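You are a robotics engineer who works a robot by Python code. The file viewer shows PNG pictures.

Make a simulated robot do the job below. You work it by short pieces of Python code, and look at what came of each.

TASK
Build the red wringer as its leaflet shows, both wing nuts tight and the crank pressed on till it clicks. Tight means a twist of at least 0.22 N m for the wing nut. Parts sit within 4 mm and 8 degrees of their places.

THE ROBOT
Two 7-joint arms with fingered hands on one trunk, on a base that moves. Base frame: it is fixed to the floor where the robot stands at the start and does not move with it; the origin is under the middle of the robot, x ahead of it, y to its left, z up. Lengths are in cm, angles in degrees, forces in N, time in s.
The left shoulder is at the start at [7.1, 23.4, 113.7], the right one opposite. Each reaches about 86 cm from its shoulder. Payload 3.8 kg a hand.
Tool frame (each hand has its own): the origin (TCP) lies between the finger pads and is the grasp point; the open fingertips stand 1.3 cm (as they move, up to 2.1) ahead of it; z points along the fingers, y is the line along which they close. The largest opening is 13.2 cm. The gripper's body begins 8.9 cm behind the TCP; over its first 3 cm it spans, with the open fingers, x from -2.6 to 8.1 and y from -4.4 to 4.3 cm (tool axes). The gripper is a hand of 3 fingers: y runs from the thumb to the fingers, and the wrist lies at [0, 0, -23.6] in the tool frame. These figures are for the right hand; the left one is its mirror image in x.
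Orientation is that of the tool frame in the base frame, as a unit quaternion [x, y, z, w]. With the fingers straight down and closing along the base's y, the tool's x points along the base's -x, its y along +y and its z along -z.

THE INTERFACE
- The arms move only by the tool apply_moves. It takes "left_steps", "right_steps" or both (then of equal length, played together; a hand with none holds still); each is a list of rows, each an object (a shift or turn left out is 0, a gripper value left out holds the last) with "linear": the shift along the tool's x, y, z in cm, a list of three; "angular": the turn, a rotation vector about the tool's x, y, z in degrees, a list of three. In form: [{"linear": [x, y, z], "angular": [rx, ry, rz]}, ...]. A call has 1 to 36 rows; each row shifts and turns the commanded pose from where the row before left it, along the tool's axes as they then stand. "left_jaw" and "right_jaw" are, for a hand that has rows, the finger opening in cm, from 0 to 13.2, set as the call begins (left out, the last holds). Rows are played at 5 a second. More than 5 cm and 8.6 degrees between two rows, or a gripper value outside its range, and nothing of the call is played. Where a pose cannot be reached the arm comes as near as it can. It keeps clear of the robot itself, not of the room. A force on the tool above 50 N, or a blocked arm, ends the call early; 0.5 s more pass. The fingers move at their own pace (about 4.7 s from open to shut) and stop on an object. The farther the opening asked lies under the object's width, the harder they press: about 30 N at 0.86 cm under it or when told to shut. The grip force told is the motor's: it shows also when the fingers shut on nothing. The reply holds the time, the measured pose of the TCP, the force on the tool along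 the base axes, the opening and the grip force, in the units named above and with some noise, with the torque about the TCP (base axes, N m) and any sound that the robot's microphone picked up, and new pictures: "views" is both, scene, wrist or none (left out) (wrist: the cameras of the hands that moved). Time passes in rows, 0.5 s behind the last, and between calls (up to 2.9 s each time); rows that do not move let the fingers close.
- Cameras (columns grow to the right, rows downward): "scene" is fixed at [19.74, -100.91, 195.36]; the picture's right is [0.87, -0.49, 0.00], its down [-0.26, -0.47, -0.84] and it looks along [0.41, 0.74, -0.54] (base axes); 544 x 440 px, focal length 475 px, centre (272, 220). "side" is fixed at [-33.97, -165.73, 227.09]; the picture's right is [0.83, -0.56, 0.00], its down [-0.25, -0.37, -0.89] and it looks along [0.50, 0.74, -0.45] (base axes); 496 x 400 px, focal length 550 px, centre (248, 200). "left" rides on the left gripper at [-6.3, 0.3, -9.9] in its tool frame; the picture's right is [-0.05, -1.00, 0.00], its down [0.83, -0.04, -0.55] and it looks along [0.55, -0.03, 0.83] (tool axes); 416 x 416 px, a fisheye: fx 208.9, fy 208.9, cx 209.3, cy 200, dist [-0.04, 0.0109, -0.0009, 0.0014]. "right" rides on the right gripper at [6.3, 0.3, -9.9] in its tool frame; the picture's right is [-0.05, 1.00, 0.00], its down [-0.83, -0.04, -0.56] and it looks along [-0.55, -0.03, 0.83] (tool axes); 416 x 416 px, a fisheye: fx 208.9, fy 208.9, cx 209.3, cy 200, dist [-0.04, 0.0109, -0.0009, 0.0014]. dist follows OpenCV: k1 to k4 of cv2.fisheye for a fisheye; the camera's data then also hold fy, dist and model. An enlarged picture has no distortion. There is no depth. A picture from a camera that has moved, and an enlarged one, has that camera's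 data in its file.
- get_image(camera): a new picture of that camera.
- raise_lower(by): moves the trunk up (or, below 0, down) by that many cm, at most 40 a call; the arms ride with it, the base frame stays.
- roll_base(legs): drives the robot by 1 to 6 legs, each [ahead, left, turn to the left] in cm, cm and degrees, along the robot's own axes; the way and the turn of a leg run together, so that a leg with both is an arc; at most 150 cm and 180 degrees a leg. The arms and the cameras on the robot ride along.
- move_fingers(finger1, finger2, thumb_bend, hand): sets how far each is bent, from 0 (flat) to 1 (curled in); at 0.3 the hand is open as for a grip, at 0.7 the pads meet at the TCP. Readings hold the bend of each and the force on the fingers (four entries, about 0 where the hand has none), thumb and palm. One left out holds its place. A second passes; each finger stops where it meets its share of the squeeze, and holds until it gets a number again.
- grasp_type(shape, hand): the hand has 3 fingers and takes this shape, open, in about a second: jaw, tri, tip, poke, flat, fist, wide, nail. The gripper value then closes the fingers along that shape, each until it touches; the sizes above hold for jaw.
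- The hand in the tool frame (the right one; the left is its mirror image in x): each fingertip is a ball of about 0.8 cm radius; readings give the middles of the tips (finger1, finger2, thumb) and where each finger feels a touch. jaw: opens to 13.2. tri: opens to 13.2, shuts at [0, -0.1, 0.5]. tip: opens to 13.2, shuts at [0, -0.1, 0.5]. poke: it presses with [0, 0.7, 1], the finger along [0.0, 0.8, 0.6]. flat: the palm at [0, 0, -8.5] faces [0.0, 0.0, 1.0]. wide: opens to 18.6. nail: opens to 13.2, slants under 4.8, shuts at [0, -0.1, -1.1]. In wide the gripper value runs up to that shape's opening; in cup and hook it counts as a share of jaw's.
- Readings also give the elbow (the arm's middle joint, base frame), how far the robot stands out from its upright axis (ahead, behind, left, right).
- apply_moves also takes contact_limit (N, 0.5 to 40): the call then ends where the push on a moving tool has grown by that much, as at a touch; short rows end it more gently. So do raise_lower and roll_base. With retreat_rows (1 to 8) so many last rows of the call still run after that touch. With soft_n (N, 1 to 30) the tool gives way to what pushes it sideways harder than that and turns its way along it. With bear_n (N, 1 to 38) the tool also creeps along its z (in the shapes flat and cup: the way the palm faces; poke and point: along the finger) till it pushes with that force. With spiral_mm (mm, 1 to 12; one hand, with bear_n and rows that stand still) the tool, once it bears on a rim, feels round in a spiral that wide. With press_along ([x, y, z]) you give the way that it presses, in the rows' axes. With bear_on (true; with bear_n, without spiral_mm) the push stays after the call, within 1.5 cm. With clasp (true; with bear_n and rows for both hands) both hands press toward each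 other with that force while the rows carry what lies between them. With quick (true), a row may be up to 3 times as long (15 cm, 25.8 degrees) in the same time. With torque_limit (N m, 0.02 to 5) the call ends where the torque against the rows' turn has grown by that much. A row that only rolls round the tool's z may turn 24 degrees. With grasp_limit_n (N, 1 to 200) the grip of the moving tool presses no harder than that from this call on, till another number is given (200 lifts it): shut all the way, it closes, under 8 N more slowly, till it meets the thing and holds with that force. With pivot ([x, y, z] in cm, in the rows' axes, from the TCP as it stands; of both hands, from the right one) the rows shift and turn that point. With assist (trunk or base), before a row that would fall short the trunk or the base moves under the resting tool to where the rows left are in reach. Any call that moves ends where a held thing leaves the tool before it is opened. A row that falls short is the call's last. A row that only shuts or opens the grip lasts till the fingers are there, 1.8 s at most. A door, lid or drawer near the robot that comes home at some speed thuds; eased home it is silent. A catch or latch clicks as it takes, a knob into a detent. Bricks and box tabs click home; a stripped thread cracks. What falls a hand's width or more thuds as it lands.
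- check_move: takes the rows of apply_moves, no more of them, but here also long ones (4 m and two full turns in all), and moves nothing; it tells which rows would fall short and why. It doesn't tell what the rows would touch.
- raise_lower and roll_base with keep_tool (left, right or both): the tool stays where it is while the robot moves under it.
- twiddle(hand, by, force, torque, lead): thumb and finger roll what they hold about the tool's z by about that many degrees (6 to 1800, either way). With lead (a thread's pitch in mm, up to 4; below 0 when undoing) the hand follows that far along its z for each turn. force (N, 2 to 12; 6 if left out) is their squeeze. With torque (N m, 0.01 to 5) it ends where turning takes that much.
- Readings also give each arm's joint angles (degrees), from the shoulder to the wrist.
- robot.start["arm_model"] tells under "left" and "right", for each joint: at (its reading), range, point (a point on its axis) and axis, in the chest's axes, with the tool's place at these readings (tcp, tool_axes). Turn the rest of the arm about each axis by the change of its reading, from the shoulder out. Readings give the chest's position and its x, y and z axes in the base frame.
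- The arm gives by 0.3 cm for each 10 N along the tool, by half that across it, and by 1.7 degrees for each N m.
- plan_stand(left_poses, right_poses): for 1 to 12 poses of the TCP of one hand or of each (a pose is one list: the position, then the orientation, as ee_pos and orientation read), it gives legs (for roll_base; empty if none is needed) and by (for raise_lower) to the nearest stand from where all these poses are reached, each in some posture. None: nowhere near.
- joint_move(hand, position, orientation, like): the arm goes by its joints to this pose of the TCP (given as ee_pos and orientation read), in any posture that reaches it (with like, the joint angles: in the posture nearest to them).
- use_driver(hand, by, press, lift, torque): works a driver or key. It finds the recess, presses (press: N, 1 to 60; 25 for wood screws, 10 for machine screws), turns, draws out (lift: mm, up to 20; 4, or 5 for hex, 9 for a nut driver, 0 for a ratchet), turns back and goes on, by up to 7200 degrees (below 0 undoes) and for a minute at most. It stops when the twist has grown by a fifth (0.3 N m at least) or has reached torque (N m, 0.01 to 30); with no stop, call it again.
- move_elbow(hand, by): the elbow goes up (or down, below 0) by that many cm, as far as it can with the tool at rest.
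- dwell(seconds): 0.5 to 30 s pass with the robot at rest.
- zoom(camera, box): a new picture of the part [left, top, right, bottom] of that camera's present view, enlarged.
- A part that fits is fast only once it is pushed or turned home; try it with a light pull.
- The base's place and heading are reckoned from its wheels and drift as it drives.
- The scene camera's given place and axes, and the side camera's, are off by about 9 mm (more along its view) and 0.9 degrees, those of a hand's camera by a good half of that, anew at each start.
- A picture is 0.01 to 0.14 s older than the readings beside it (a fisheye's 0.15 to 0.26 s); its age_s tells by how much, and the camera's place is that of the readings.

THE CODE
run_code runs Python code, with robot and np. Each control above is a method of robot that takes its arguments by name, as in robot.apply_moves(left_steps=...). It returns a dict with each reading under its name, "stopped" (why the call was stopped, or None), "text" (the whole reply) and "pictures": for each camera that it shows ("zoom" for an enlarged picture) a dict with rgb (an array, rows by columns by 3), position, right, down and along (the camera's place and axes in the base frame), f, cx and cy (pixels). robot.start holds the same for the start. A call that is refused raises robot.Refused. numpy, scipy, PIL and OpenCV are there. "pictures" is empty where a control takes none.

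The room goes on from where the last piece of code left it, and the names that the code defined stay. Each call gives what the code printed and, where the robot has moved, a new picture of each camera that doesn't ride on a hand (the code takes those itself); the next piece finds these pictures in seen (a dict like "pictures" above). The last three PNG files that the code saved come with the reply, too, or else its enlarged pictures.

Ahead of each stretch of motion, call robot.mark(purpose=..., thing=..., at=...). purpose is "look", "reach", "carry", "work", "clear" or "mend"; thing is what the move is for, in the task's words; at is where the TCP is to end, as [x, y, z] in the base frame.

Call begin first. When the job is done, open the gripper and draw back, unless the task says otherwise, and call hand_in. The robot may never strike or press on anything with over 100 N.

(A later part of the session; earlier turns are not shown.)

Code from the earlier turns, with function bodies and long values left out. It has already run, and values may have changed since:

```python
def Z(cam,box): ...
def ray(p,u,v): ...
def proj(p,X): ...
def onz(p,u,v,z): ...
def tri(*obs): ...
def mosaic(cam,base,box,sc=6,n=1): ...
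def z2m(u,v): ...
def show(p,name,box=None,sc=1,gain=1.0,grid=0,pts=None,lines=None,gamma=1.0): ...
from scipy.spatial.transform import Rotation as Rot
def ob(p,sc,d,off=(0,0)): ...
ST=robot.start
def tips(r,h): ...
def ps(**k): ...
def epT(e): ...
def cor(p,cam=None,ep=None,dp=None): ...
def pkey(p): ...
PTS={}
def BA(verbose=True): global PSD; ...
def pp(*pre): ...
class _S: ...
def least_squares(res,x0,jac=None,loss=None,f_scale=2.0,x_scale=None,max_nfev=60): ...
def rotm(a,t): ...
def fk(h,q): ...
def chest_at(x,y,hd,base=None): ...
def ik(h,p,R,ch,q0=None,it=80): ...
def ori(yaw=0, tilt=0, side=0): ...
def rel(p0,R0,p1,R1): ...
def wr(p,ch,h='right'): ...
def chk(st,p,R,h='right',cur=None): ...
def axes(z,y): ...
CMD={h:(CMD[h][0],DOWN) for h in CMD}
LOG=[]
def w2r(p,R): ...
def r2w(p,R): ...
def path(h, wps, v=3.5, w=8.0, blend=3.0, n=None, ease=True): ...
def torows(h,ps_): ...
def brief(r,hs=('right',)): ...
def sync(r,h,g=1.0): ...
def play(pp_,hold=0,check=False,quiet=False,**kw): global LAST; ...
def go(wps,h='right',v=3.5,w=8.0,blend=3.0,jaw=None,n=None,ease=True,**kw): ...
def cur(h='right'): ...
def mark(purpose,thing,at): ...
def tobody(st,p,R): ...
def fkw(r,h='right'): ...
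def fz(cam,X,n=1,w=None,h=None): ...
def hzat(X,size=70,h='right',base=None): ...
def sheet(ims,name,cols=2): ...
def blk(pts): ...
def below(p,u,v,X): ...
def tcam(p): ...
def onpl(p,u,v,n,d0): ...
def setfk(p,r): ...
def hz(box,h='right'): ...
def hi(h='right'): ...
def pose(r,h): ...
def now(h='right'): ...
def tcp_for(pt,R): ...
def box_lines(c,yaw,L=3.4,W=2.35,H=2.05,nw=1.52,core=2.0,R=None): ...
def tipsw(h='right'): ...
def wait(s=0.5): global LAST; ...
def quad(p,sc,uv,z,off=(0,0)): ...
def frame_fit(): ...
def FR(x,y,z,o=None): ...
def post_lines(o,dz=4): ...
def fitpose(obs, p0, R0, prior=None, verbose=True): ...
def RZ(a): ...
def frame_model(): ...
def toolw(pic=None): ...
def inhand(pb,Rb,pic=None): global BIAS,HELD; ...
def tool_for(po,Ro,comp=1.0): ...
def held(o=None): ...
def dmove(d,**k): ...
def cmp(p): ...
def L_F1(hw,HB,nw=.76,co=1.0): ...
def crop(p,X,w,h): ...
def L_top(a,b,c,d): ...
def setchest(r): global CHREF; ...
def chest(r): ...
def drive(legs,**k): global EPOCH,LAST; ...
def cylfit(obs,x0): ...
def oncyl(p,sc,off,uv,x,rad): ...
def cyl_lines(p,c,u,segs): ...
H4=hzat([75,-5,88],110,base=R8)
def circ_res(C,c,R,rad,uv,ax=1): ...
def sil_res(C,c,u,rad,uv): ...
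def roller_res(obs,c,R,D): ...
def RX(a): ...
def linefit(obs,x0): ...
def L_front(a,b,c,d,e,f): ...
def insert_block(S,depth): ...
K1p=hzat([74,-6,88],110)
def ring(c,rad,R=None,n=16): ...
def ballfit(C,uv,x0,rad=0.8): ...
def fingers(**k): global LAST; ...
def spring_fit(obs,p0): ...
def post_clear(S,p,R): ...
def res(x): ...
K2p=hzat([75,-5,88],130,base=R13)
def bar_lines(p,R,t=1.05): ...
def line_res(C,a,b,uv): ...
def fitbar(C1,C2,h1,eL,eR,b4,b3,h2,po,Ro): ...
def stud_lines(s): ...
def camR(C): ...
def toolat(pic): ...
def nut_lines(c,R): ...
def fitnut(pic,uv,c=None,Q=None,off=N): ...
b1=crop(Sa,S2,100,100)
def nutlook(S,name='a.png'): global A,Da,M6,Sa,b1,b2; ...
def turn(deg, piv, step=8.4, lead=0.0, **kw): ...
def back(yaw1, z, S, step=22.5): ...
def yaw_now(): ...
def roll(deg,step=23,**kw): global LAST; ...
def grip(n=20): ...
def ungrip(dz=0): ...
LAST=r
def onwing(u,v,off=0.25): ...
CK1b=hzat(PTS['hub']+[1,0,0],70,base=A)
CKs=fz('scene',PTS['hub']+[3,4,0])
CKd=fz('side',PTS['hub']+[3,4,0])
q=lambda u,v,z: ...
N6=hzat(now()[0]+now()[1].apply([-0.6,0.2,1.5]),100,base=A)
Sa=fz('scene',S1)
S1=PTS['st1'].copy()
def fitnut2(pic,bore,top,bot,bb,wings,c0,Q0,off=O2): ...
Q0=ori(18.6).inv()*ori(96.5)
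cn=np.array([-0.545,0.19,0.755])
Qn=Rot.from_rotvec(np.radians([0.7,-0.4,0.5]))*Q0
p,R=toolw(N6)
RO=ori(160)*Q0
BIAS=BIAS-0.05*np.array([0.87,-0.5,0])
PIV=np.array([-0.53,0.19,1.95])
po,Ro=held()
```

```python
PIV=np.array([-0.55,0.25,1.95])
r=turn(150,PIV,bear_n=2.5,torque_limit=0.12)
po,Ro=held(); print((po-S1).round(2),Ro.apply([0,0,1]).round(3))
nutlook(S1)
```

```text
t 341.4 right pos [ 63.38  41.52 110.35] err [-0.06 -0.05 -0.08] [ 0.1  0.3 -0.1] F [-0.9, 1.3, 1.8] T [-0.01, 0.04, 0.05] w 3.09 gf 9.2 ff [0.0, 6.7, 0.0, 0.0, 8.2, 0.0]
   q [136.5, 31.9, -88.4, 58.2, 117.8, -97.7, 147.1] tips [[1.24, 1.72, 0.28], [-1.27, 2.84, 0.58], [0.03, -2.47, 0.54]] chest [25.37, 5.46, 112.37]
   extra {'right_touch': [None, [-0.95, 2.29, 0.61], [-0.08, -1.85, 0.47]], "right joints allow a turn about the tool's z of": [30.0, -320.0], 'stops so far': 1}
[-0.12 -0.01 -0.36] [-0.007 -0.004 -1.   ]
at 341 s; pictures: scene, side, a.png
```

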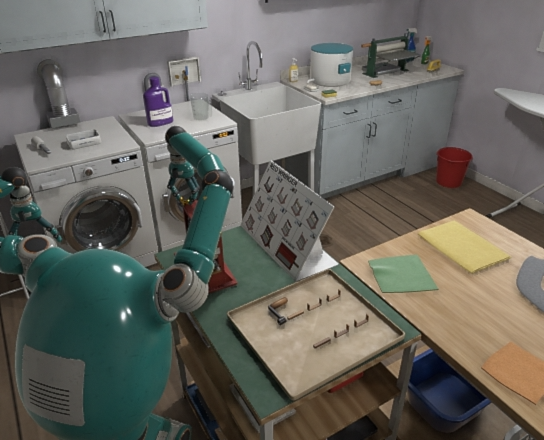

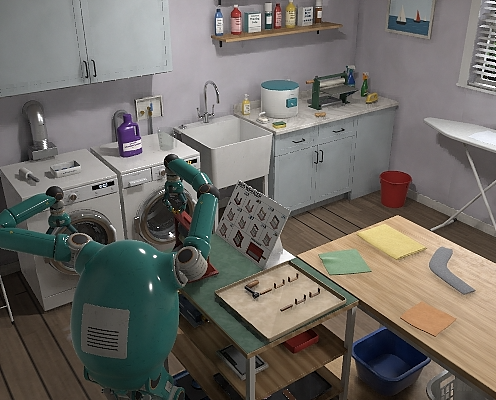

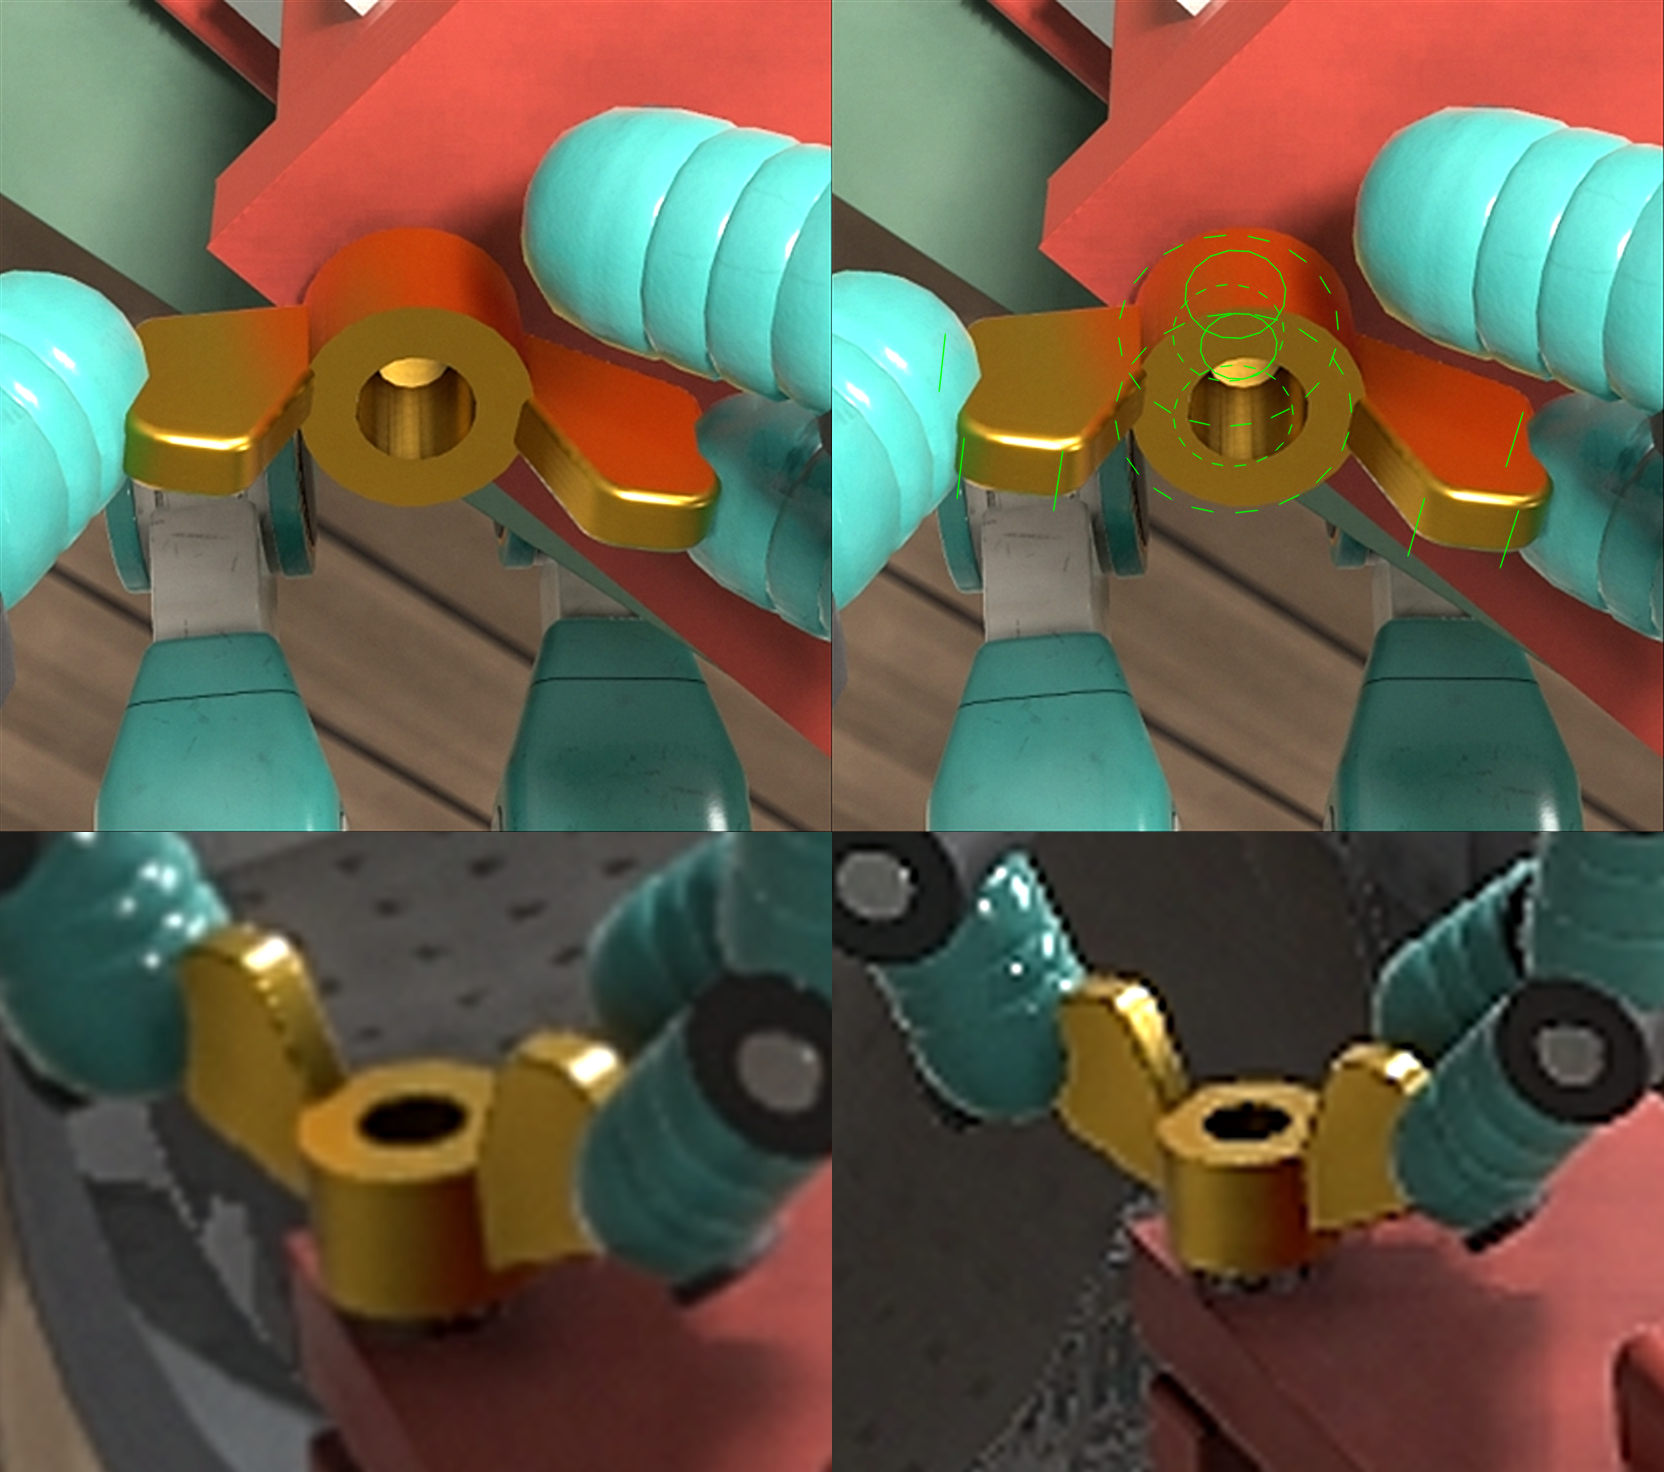

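```python
PV=np.array([-0.04,0.3,0.0])
Sx=S1+[0.0,0.0,0]; R0=ori(-140); tgt=(np.array([Sx[0],Sx[1],109.8])-R0.apply(PV),R0)
ps=[CMD['right']]*4+path('right',[tgt],n=2)
r=play({'right':ps},right_jaw=5.6)
roll(-261)
nutlook(S1)
```

```text
t 343.7 right pos [ 62.99  41.28 109.73] err [ 0.02 -0.03 -0.07] [-0.3  0.   0.2] F [0.6, 1.1, 0.1] T [0.01, 0.01, -0.03] w 5.52 gf 0.1 ff [0.0, 0.0, 0.1, 0.0, 0.1, 0.0]
   q [136.0, 32.8, -88.2, 60.7, 117.9, -96.6, 148.8] tips [[1.13, 3.58, 0.59], [-1.26, 3.58, 0.57], [0.02, -3.7, 0.47]] chest [25.38, 5.45, 112.37]
   extra {"right joints allow a turn about the tool's z of": [40.0, -320.0], 'stops so far': 1}
t 346.5 yaw 121.0 err [-0.02 -0.   -0.08] F [-0.6, 0.0, 0.0] T [0.0, -0.02, 0.03] w 5.52 ff [0.1, 0.0, 0.0, 0.1, 0.1, 0.0] q7 -109.4 None []
at 346 s; pictures: scene, side, a.png
```

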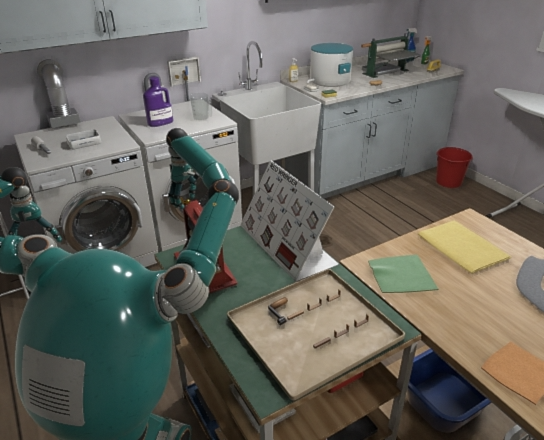

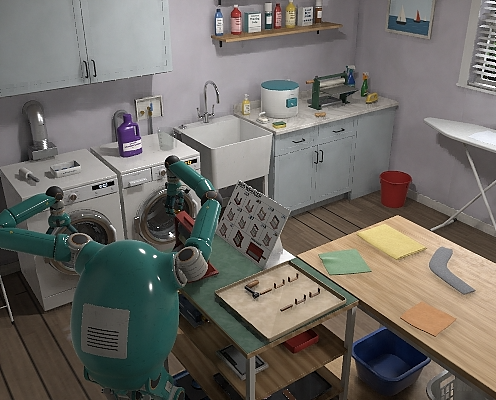

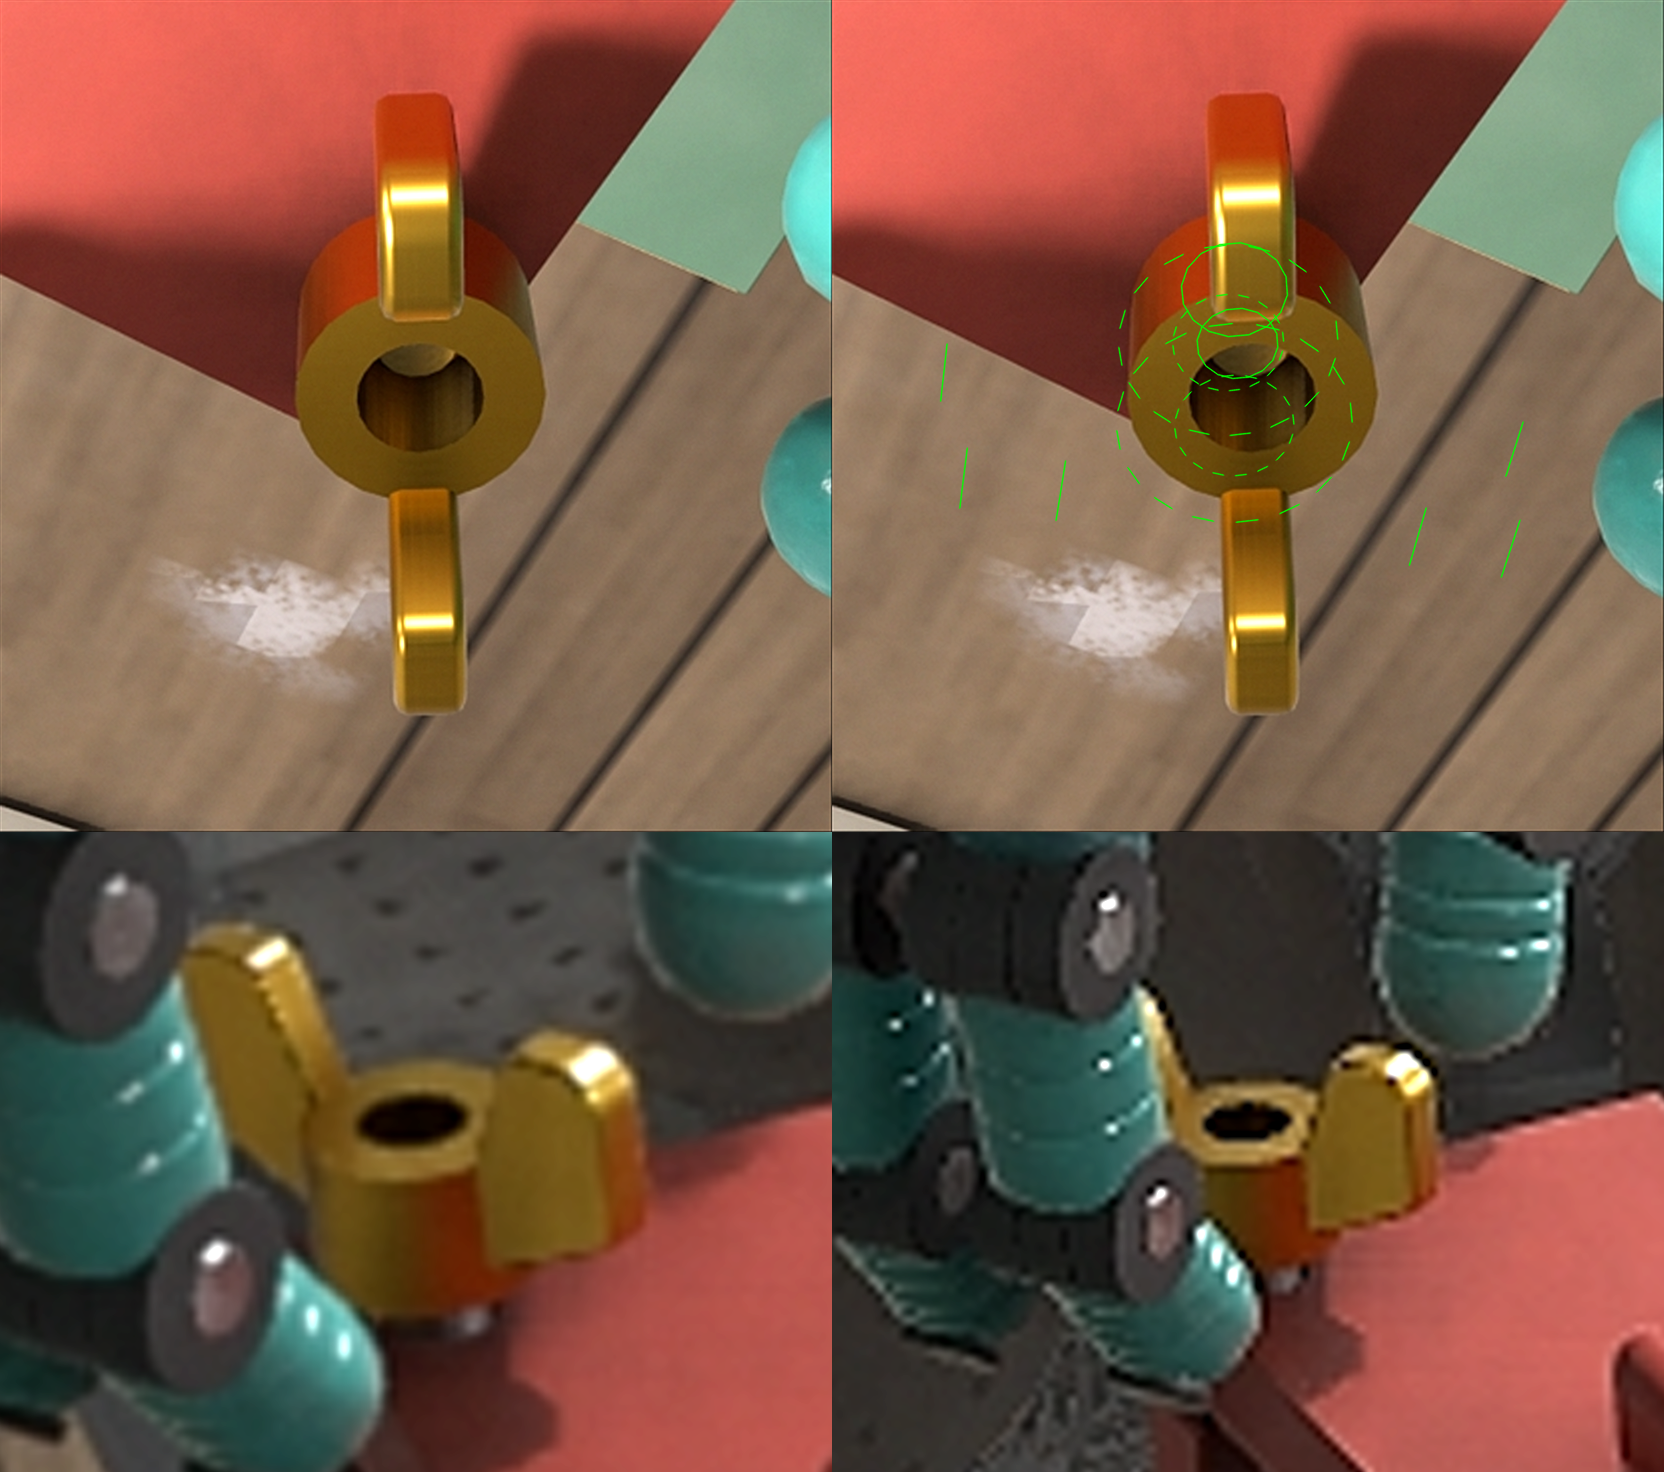

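```python
for k in range(8):
    grip(22 if k<5 else 30); r=roll(192 if k==0 else 184,step=23 if k<5 else 14,torque_limit=0.16)
    if r['stopped'] or r['right_torque'][2]>0.13 or np.linalg.norm(r['right_force'])>7: break
    ungrip(0.06 if k<4 else 0); roll(-184)
print(k)
nutlook(S1)
```

```text
grip 348.7 0.53 15.9 [0.5, 1.2, 0.0] [0.0, 0.02, 0.02]
t 351.0 yaw -71.0 err [-0.07 -0.06 -0.05] F [-0.6, -2.8, -0.2] T [-0.06, 0.01, 0.03] w 0.35 ff [7.9, 11.0, 0.0, 0.1, 18.2, 0.0] q7 81.2 None []
  open 353.3 5.11
t 355.4 yaw 113.0 err [ 0.06  0.02 -0.02] F [0.7, -0.3, 0.5] T [0.02, 0.0, -0.02] w 5.11 ff [0.0, 0.0, 0.0, 0.0, 0.1, 0.0] q7 -101.4 None []
  grip 357.5 0.6 22.1 [0.2, 3.1, 0.3] [0.01, 0.03, -0.02]
t 359.6 yaw -71.0 err [-0.   -0.01 -0.08] F [-2.1, -3.1, -0.4] T [-0.03, 0.02, 0.06] w 0.56 ff [6.9, 9.7, 0.0, 0.0, 16.3, 0.0] q7 81.0 None []
  open 361.9 5.15
t 364.0 yaw 113.0 err [-0.03 -0.02 -0.03] F [0.1, -0.5, 0.0] T [0.01, 0.0, -0.02] w 5.15 ff [0.0, 0.0, 0.0, 0.0, 0.0, 0.0] q7 -101.2 None []
  grip 366.4 0.86 16.6 [-0.3, 1.9, -0.7] [0.0, 0.07, -0.04]
t 368.6 yaw -71.0 err [ 0.01  0.01 -0.14] F [-1.4, 0.6, 0.7] T [-0.03, -0.01, 0.04] w 0.68 ff [6.6, 9.3, 0.0, 0.1, 14.0, 0.0] q7 80.8 None []
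  open 370.9 5.09
t 373.0 yaw 113.0 err [-0.03 -0.05 -0.13] F [-0.3, -0.4, -0.8] T [0.0, 0.03, 0.04] w 5.09 ff [0.0, 0.1, 0.1, 0.1, 0.0, 0.0] q7 -100.8 None []
  grip 375.5 0.77 17.9 [0.1, -0.1, 0.3] [-0.01, -0.01, -0.04]
t 377.6 yaw -71.0 err [ 0.01  0.01 -0.12] F [-1.7, 1.2, 0.8] T [-0.02, -0.02, 0.04] w 0.71 ff [7.1, 10.1, 0.0, 0.0, 15.5, 0.1] q7 80.9 None []
  open 379.9 5.19
t 382.2 yaw 113.0 err [ 0.05 -0.04 -0.15] F [0.3, -0.3, 0.0] T [0.05, 0.01, 0.01] w 5.2 ff [0.0, 0.0, 0.0, 0.1, 0.0, 0.1] q7 -101.0 None []
  grip 385.3 0.91 22.0 [-0.7, -1.0, -0.5] [0.0, 0.0, -0.01]
t 387.3 yaw -71.0 err [-0.01  0.05 -0.13] F [-1.6, 1.3, -0.6] T [0.03, 0.01, 0.04] w 0.83 ff [8.7, 11.6, 0.1, 0.0, 19.6, 0.0] q7 81.4 None []
  open 388.8 5.14
t 390.8 yaw 113.0 err [0.01 0.08 0.02] F [0.4, 0.5, 0.2] T [0.0, -0.02, -0.01] w 5.18 ff [0.1, 0.1, 0.1, 0.0, 0.1, 0.0] q7 -101.7 None []
  grip 393.3 0.88 30.1 [0.8, -2.1, 0.6] [0.0, -0.1, -0.01]
t 396.5 yaw -71.0 err [-0.08 -0.05  0.07] F [0.5, 1.9, 5.7] T [-0.07, 0.26, 0.04] w 0.7 ff [12.9, 14.2, 0.0, 0.0, 48.5, 0.0] q7 81.1 None []
  open 398.8 5.27
t 400.9 yaw 113.0 err [-0.01  0.   -0.21] F [-0.7, -0.1, -0.5] T [-0.01, 0.02, 0.01] w 5.27 ff [0.0, 0.1, 0.0, 0.0, 0.0, 0.0] q7 -101.4 None []
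  grip 403.4 0.83 21.6 [1.7, -2.0, -0.6] [0.0, 0.01, 0.02]
t 406.2 yaw -18.7 err [-0.26 -0.08 -0.04] F [-0.6, 1.6, 4.9] T [-0.22, 0.12, -0.12] w 0.64 ff [9.5, 16.3, 0.1, 0.1, 43.2, 0.1] q7 30.8 stopped in row 11 (right hand): the torque grew by the amount asked; the commanded pose is now the measured one []
6
at 406 s; pictures: scene, side, a.png
```

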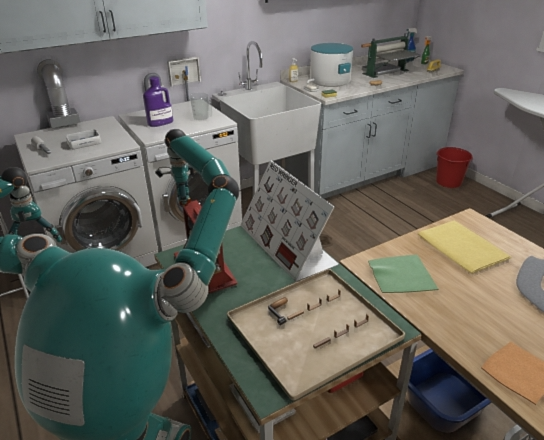

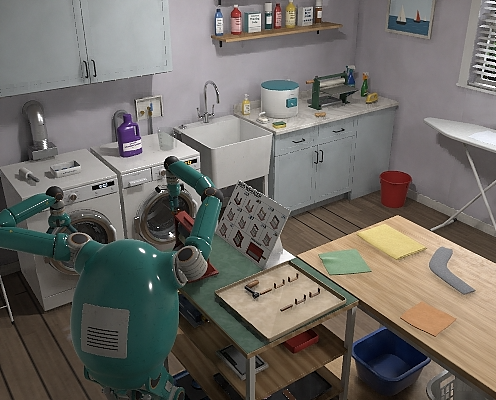

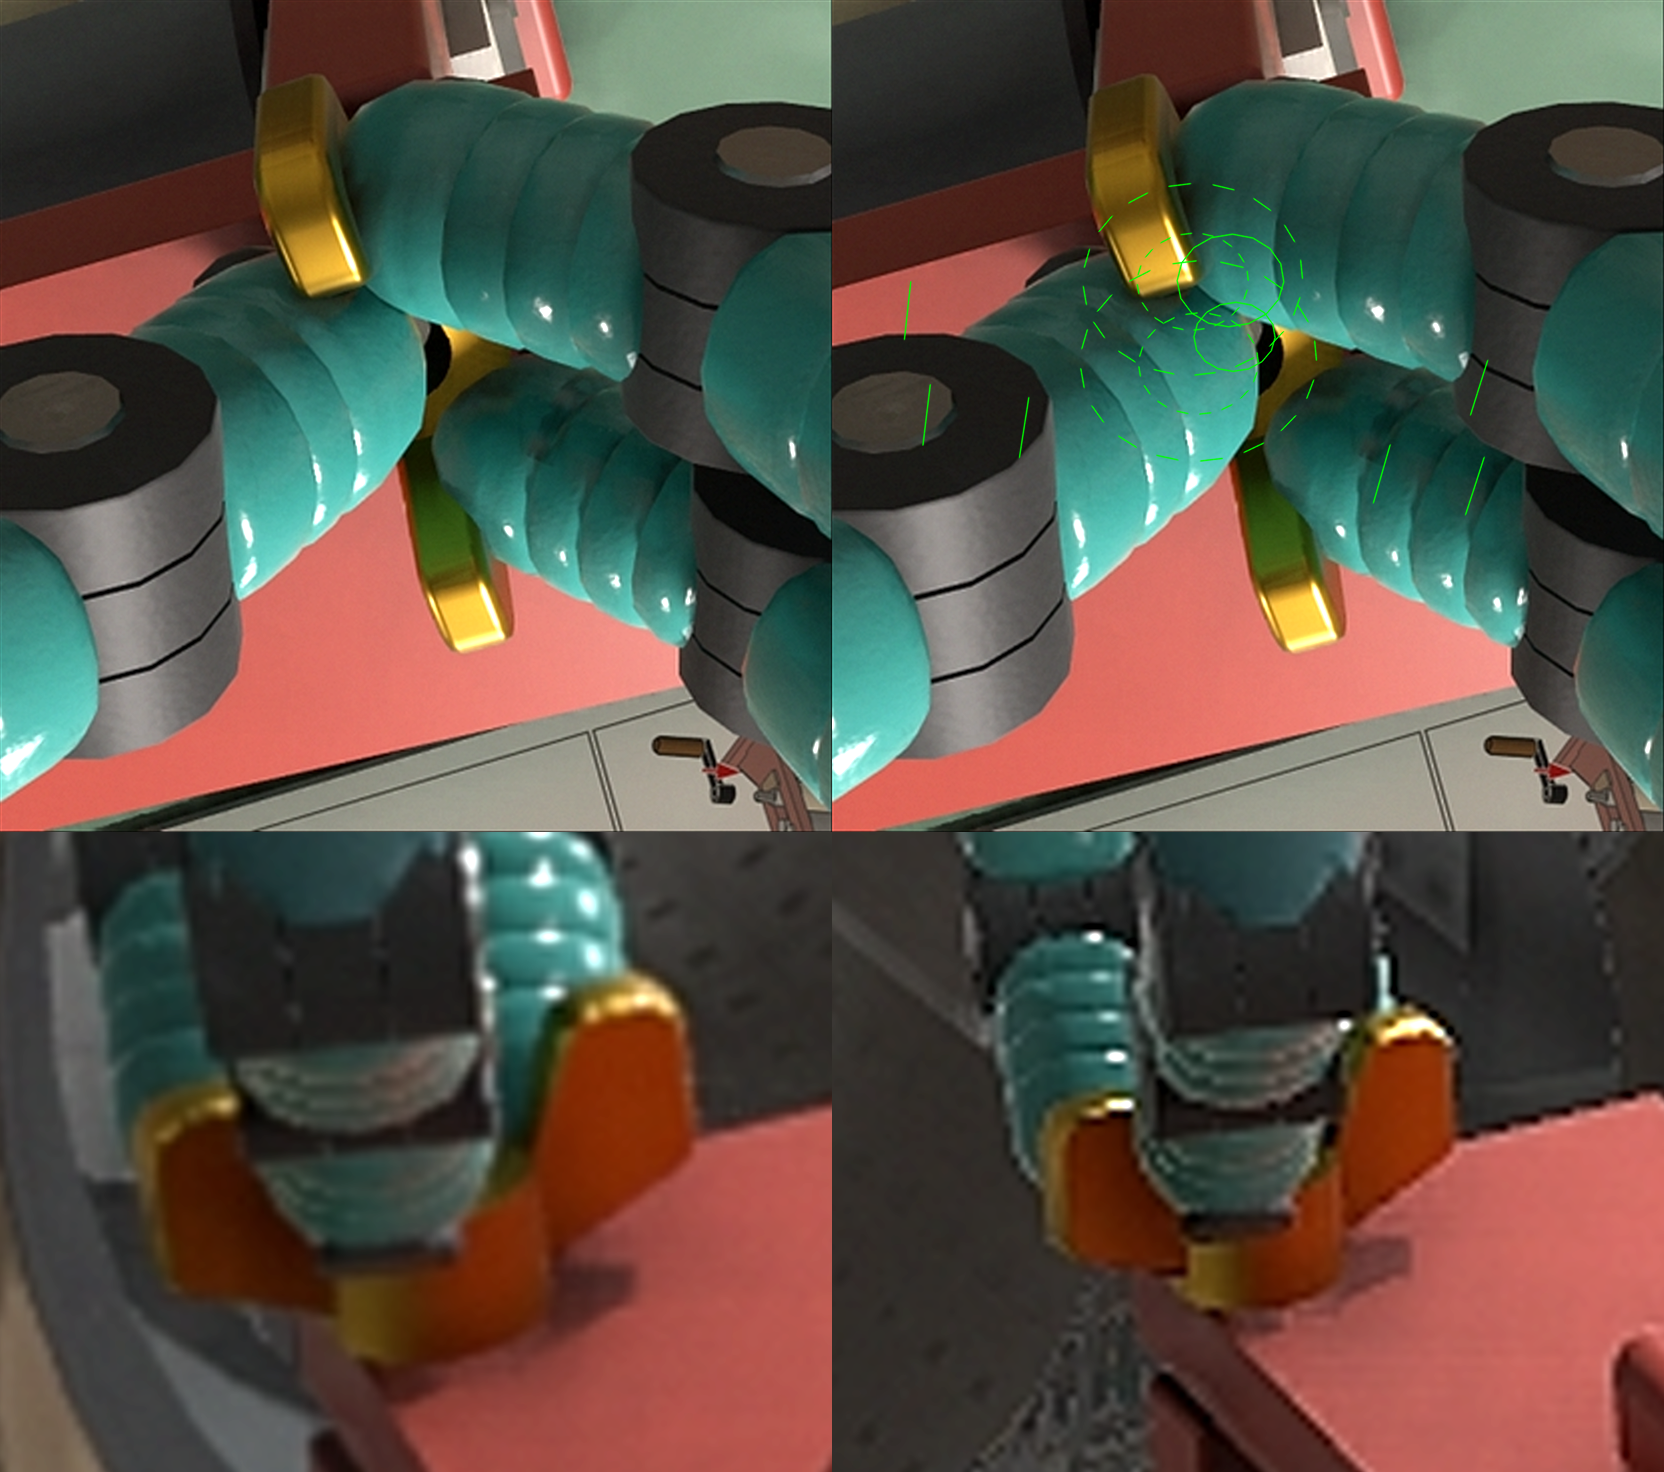

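```python
sync(LAST,'right'); Sa0=Sa; b10=b1
r=roll(9,step=1.5,torque_limit=0.45)
for k in range(4):
    if r['right_torque'][2]>0.31 or np.linalg.norm(r['right_force'][:2])>8: break
    if r['stopped']: sync(r,'right')
    r=roll(float(np.clip((0.36-r['right_torque'][2])/0.035,2,5)),step=1.5,torque_limit=0.3)
r=robot.dwell(seconds=0.5); LAST=r; print(r['right_torque'],r['right_force'],r['right_finger forces'],r['right_touch'],[l for l in r['text'].split('\n') if 'sound' in l or 'mean' in l])
nutlook(S1)
```

```text
t 407.9 yaw -27.7 err [-0.04  0.02  0.  ] F [0.8, 0.6, 5.9] T [-0.22, 0.03, 0.26] w 0.61 ff [9.4, 19.5, 0.0, 0.0, 42.4, 0.1] q7 38.8 None []
t 408.5 yaw -30.6 err [0.02 0.   0.07] F [1.2, 1.5, 5.1] T [-0.23, 0.03, 0.28] w 0.62 ff [9.8, 20.0, 0.0, 0.0, 44.8, 0.0] q7 41.8 None []
t 409.1 yaw -32.8 err [0.03 0.02 0.04] F [-0.2, 1.4, 4.5] T [-0.23, 0.08, 0.31] w 0.61 ff [9.9, 20.3, 0.1, 0.0, 47.3, 0.0] q7 44.1 None []
t 409.8 yaw -34.8 err [-0.02 -0.    0.05] F [0.2, 1.2, 4.8] T [-0.21, 0.04, 0.29] w 0.61 ff [9.7, 20.5, 0.1, 0.0, 45.4, 0.0] q7 45.9 None []
t 410.8 yaw -36.8 err [0.02 0.03 0.03] F [-1.4, 1.6, 5.5] T [-0.21, 0.09, 0.33] w 0.61 ff [9.8, 20.1, 0.0, 0.0, 46.9, 0.1] q7 48.0 None []
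[-0.24, 0.08, 0.31] [1.0, 0.8, 4.7] [9.8, 20.1, 0.1, 0.0, 46.4, 0.0] [[0.88, 0.14, 0.26], [-1.34, 1.12, 0.72], [-0.12, -0.46, 0.99]] ['left_mean force: [0.5, 0.24, -0.18]', 'right_mean force: [-0.12, 1.03, 5.18]']
at 411 s; pictures: scene, side, a.png
```

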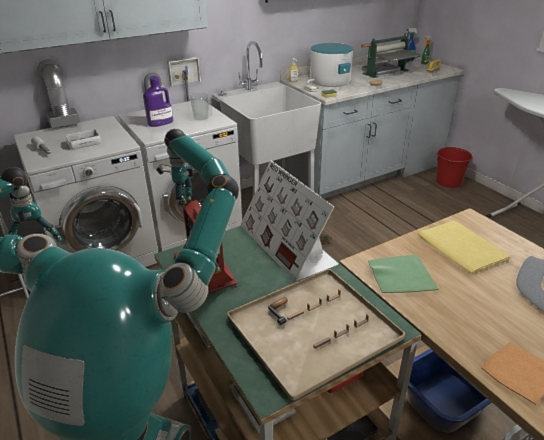

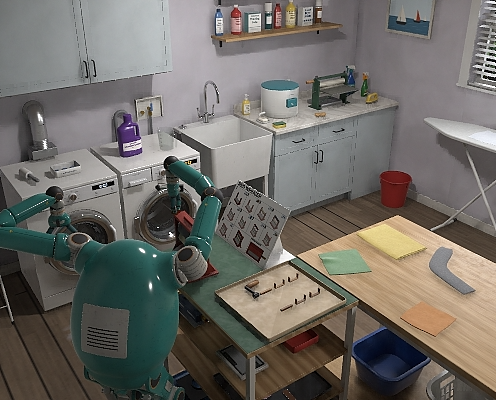

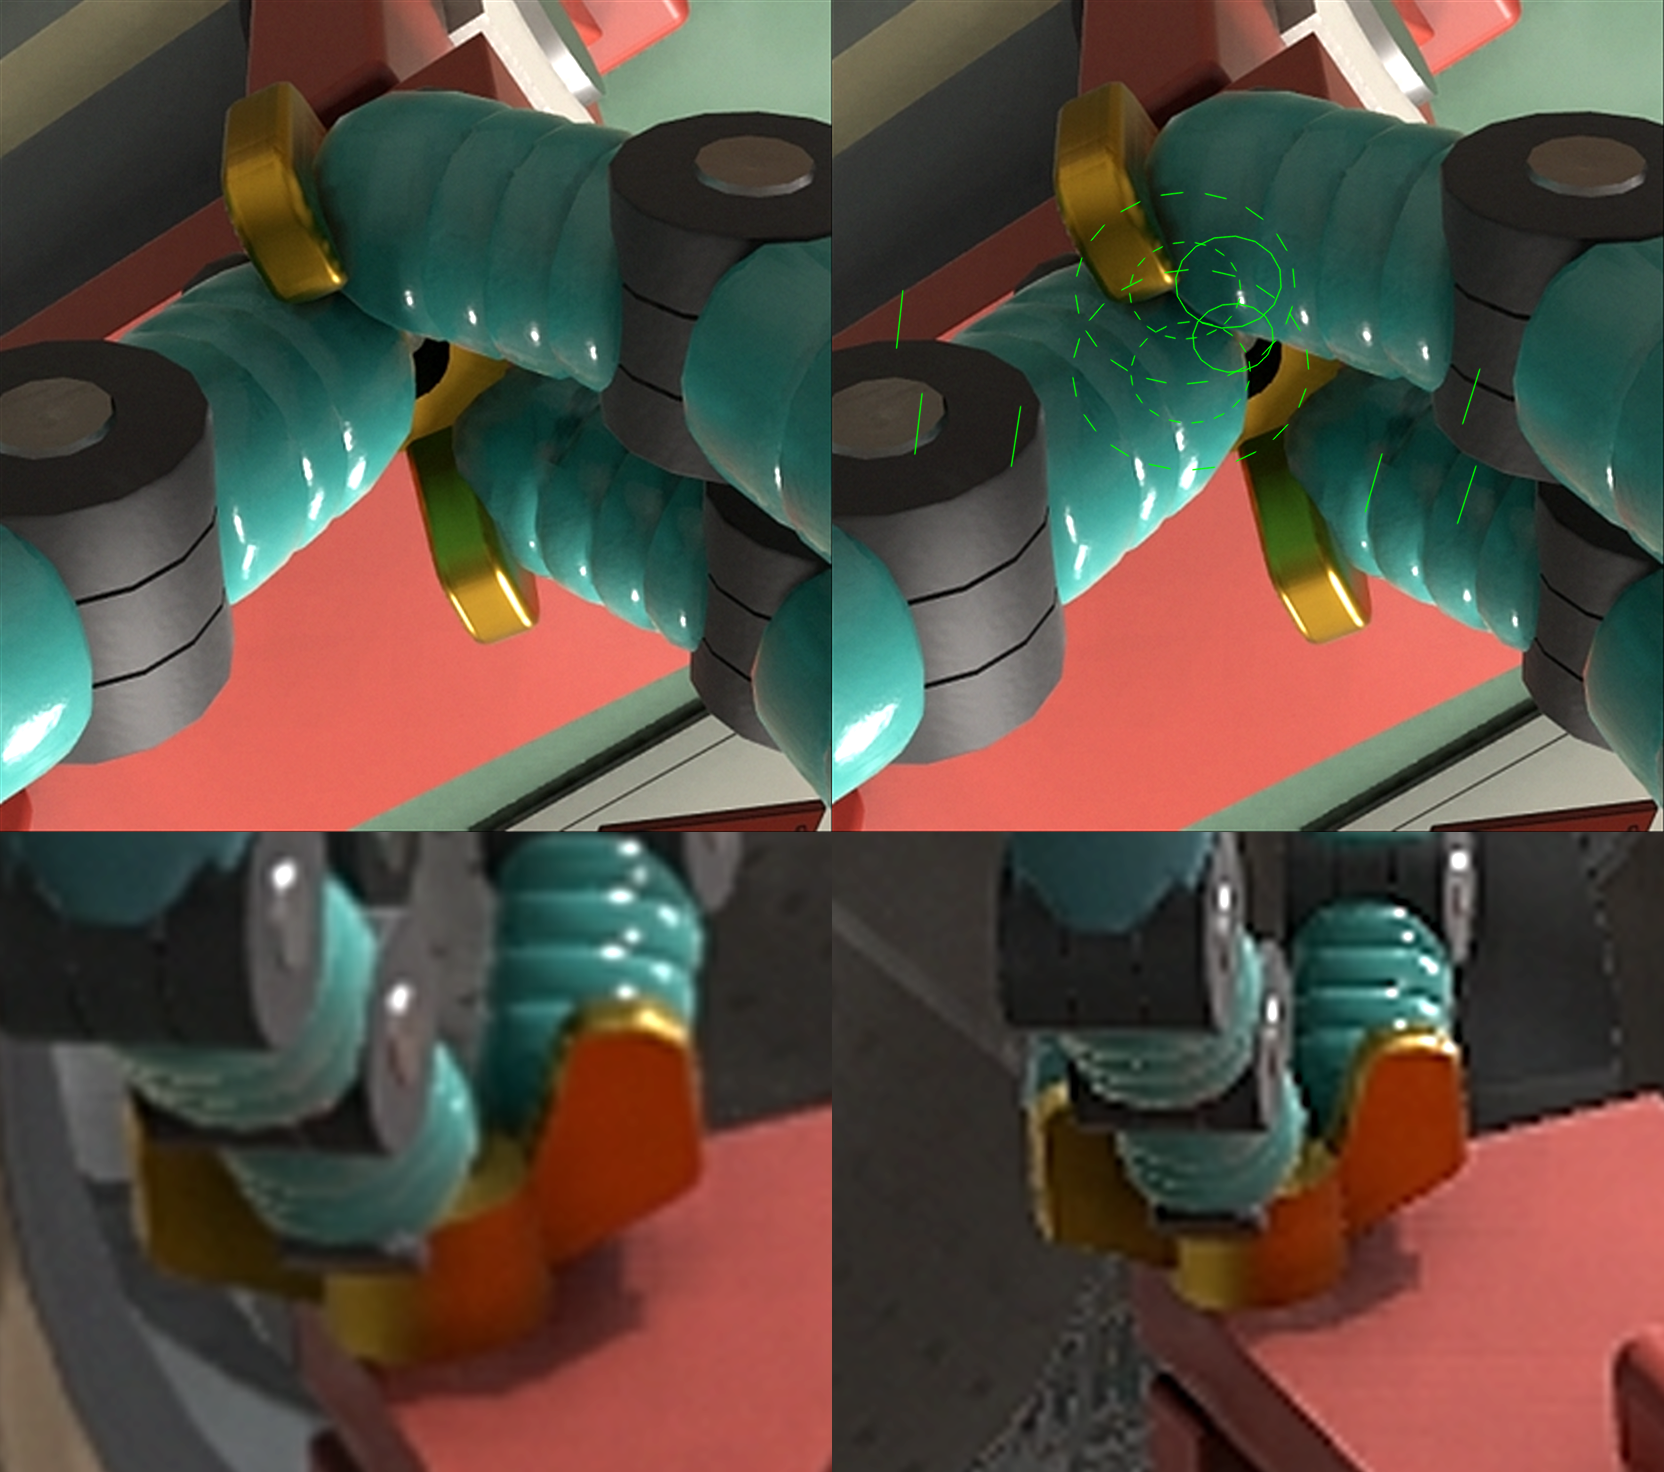

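```python
r=roll(6,step=1.5,torque_limit=0.15)
print([l for l in r['text'].split('\n') if 'sound' in l])
print(set(k for r_ in LOG for k in r_ if k not in ST))
hubp=PTS['hub']
bs=crop(CKs,hubp+[3,4,0],260,220); bd=crop(CKd,hubp+[3,4,0],200,170)
sheet([show(cor(CKs),None,box=bs,sc=3.5,gain=1.3,pts=[hubp]),show(cor(CKd),None,box=bd,sc=4.5,gain=1.3,pts=[hubp])],'a.png')
sheet([show(cor(K2p),None,sc=2,gain=1.5,pts=[hubp]),show(cor(K1p),None,sc=2,gain=1.5,pts=[hubp]),show(cor(H4),None,sc=2,gain=1.5,pts=[hubp]),show(cor(CK1b),None,sc=2,gain=1.5,pts=[hubp])],'b.png')
```

```text
t 412.3 yaw -42.8 err [-0.02  0.02  0.04] F [1.0, 2.1, 4.3] T [-0.16, 0.12, 0.41] w 0.6 ff [9.7, 21.4, 0.0, 0.1, 43.9, 0.0] q7 53.1 None []
[]
{"left joints allow a turn about the tool's z of", "right joints allow a turn about the tool's z of", 'stopped in row 5 (right hand)', 'stops so far', 'stopped in row 11 (right hand)', 'right_touch', 'stopped in row 14 (right hand)', 'left_mean force', 'right_mean force', 'stopped in row 9 (right hand)', 'stopped in row 20 (right hand)', 'stopped in row 10 (right hand)', 'stopped in row 6 (right hand)', 'stopped in row 4 (right hand)', 'stopped in row 7 (right hand)'}
box [132, 102, 392, 322]
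box [142, 108, 342, 278]
at 412 s; pictures: scene, side, a.png, b.png
```

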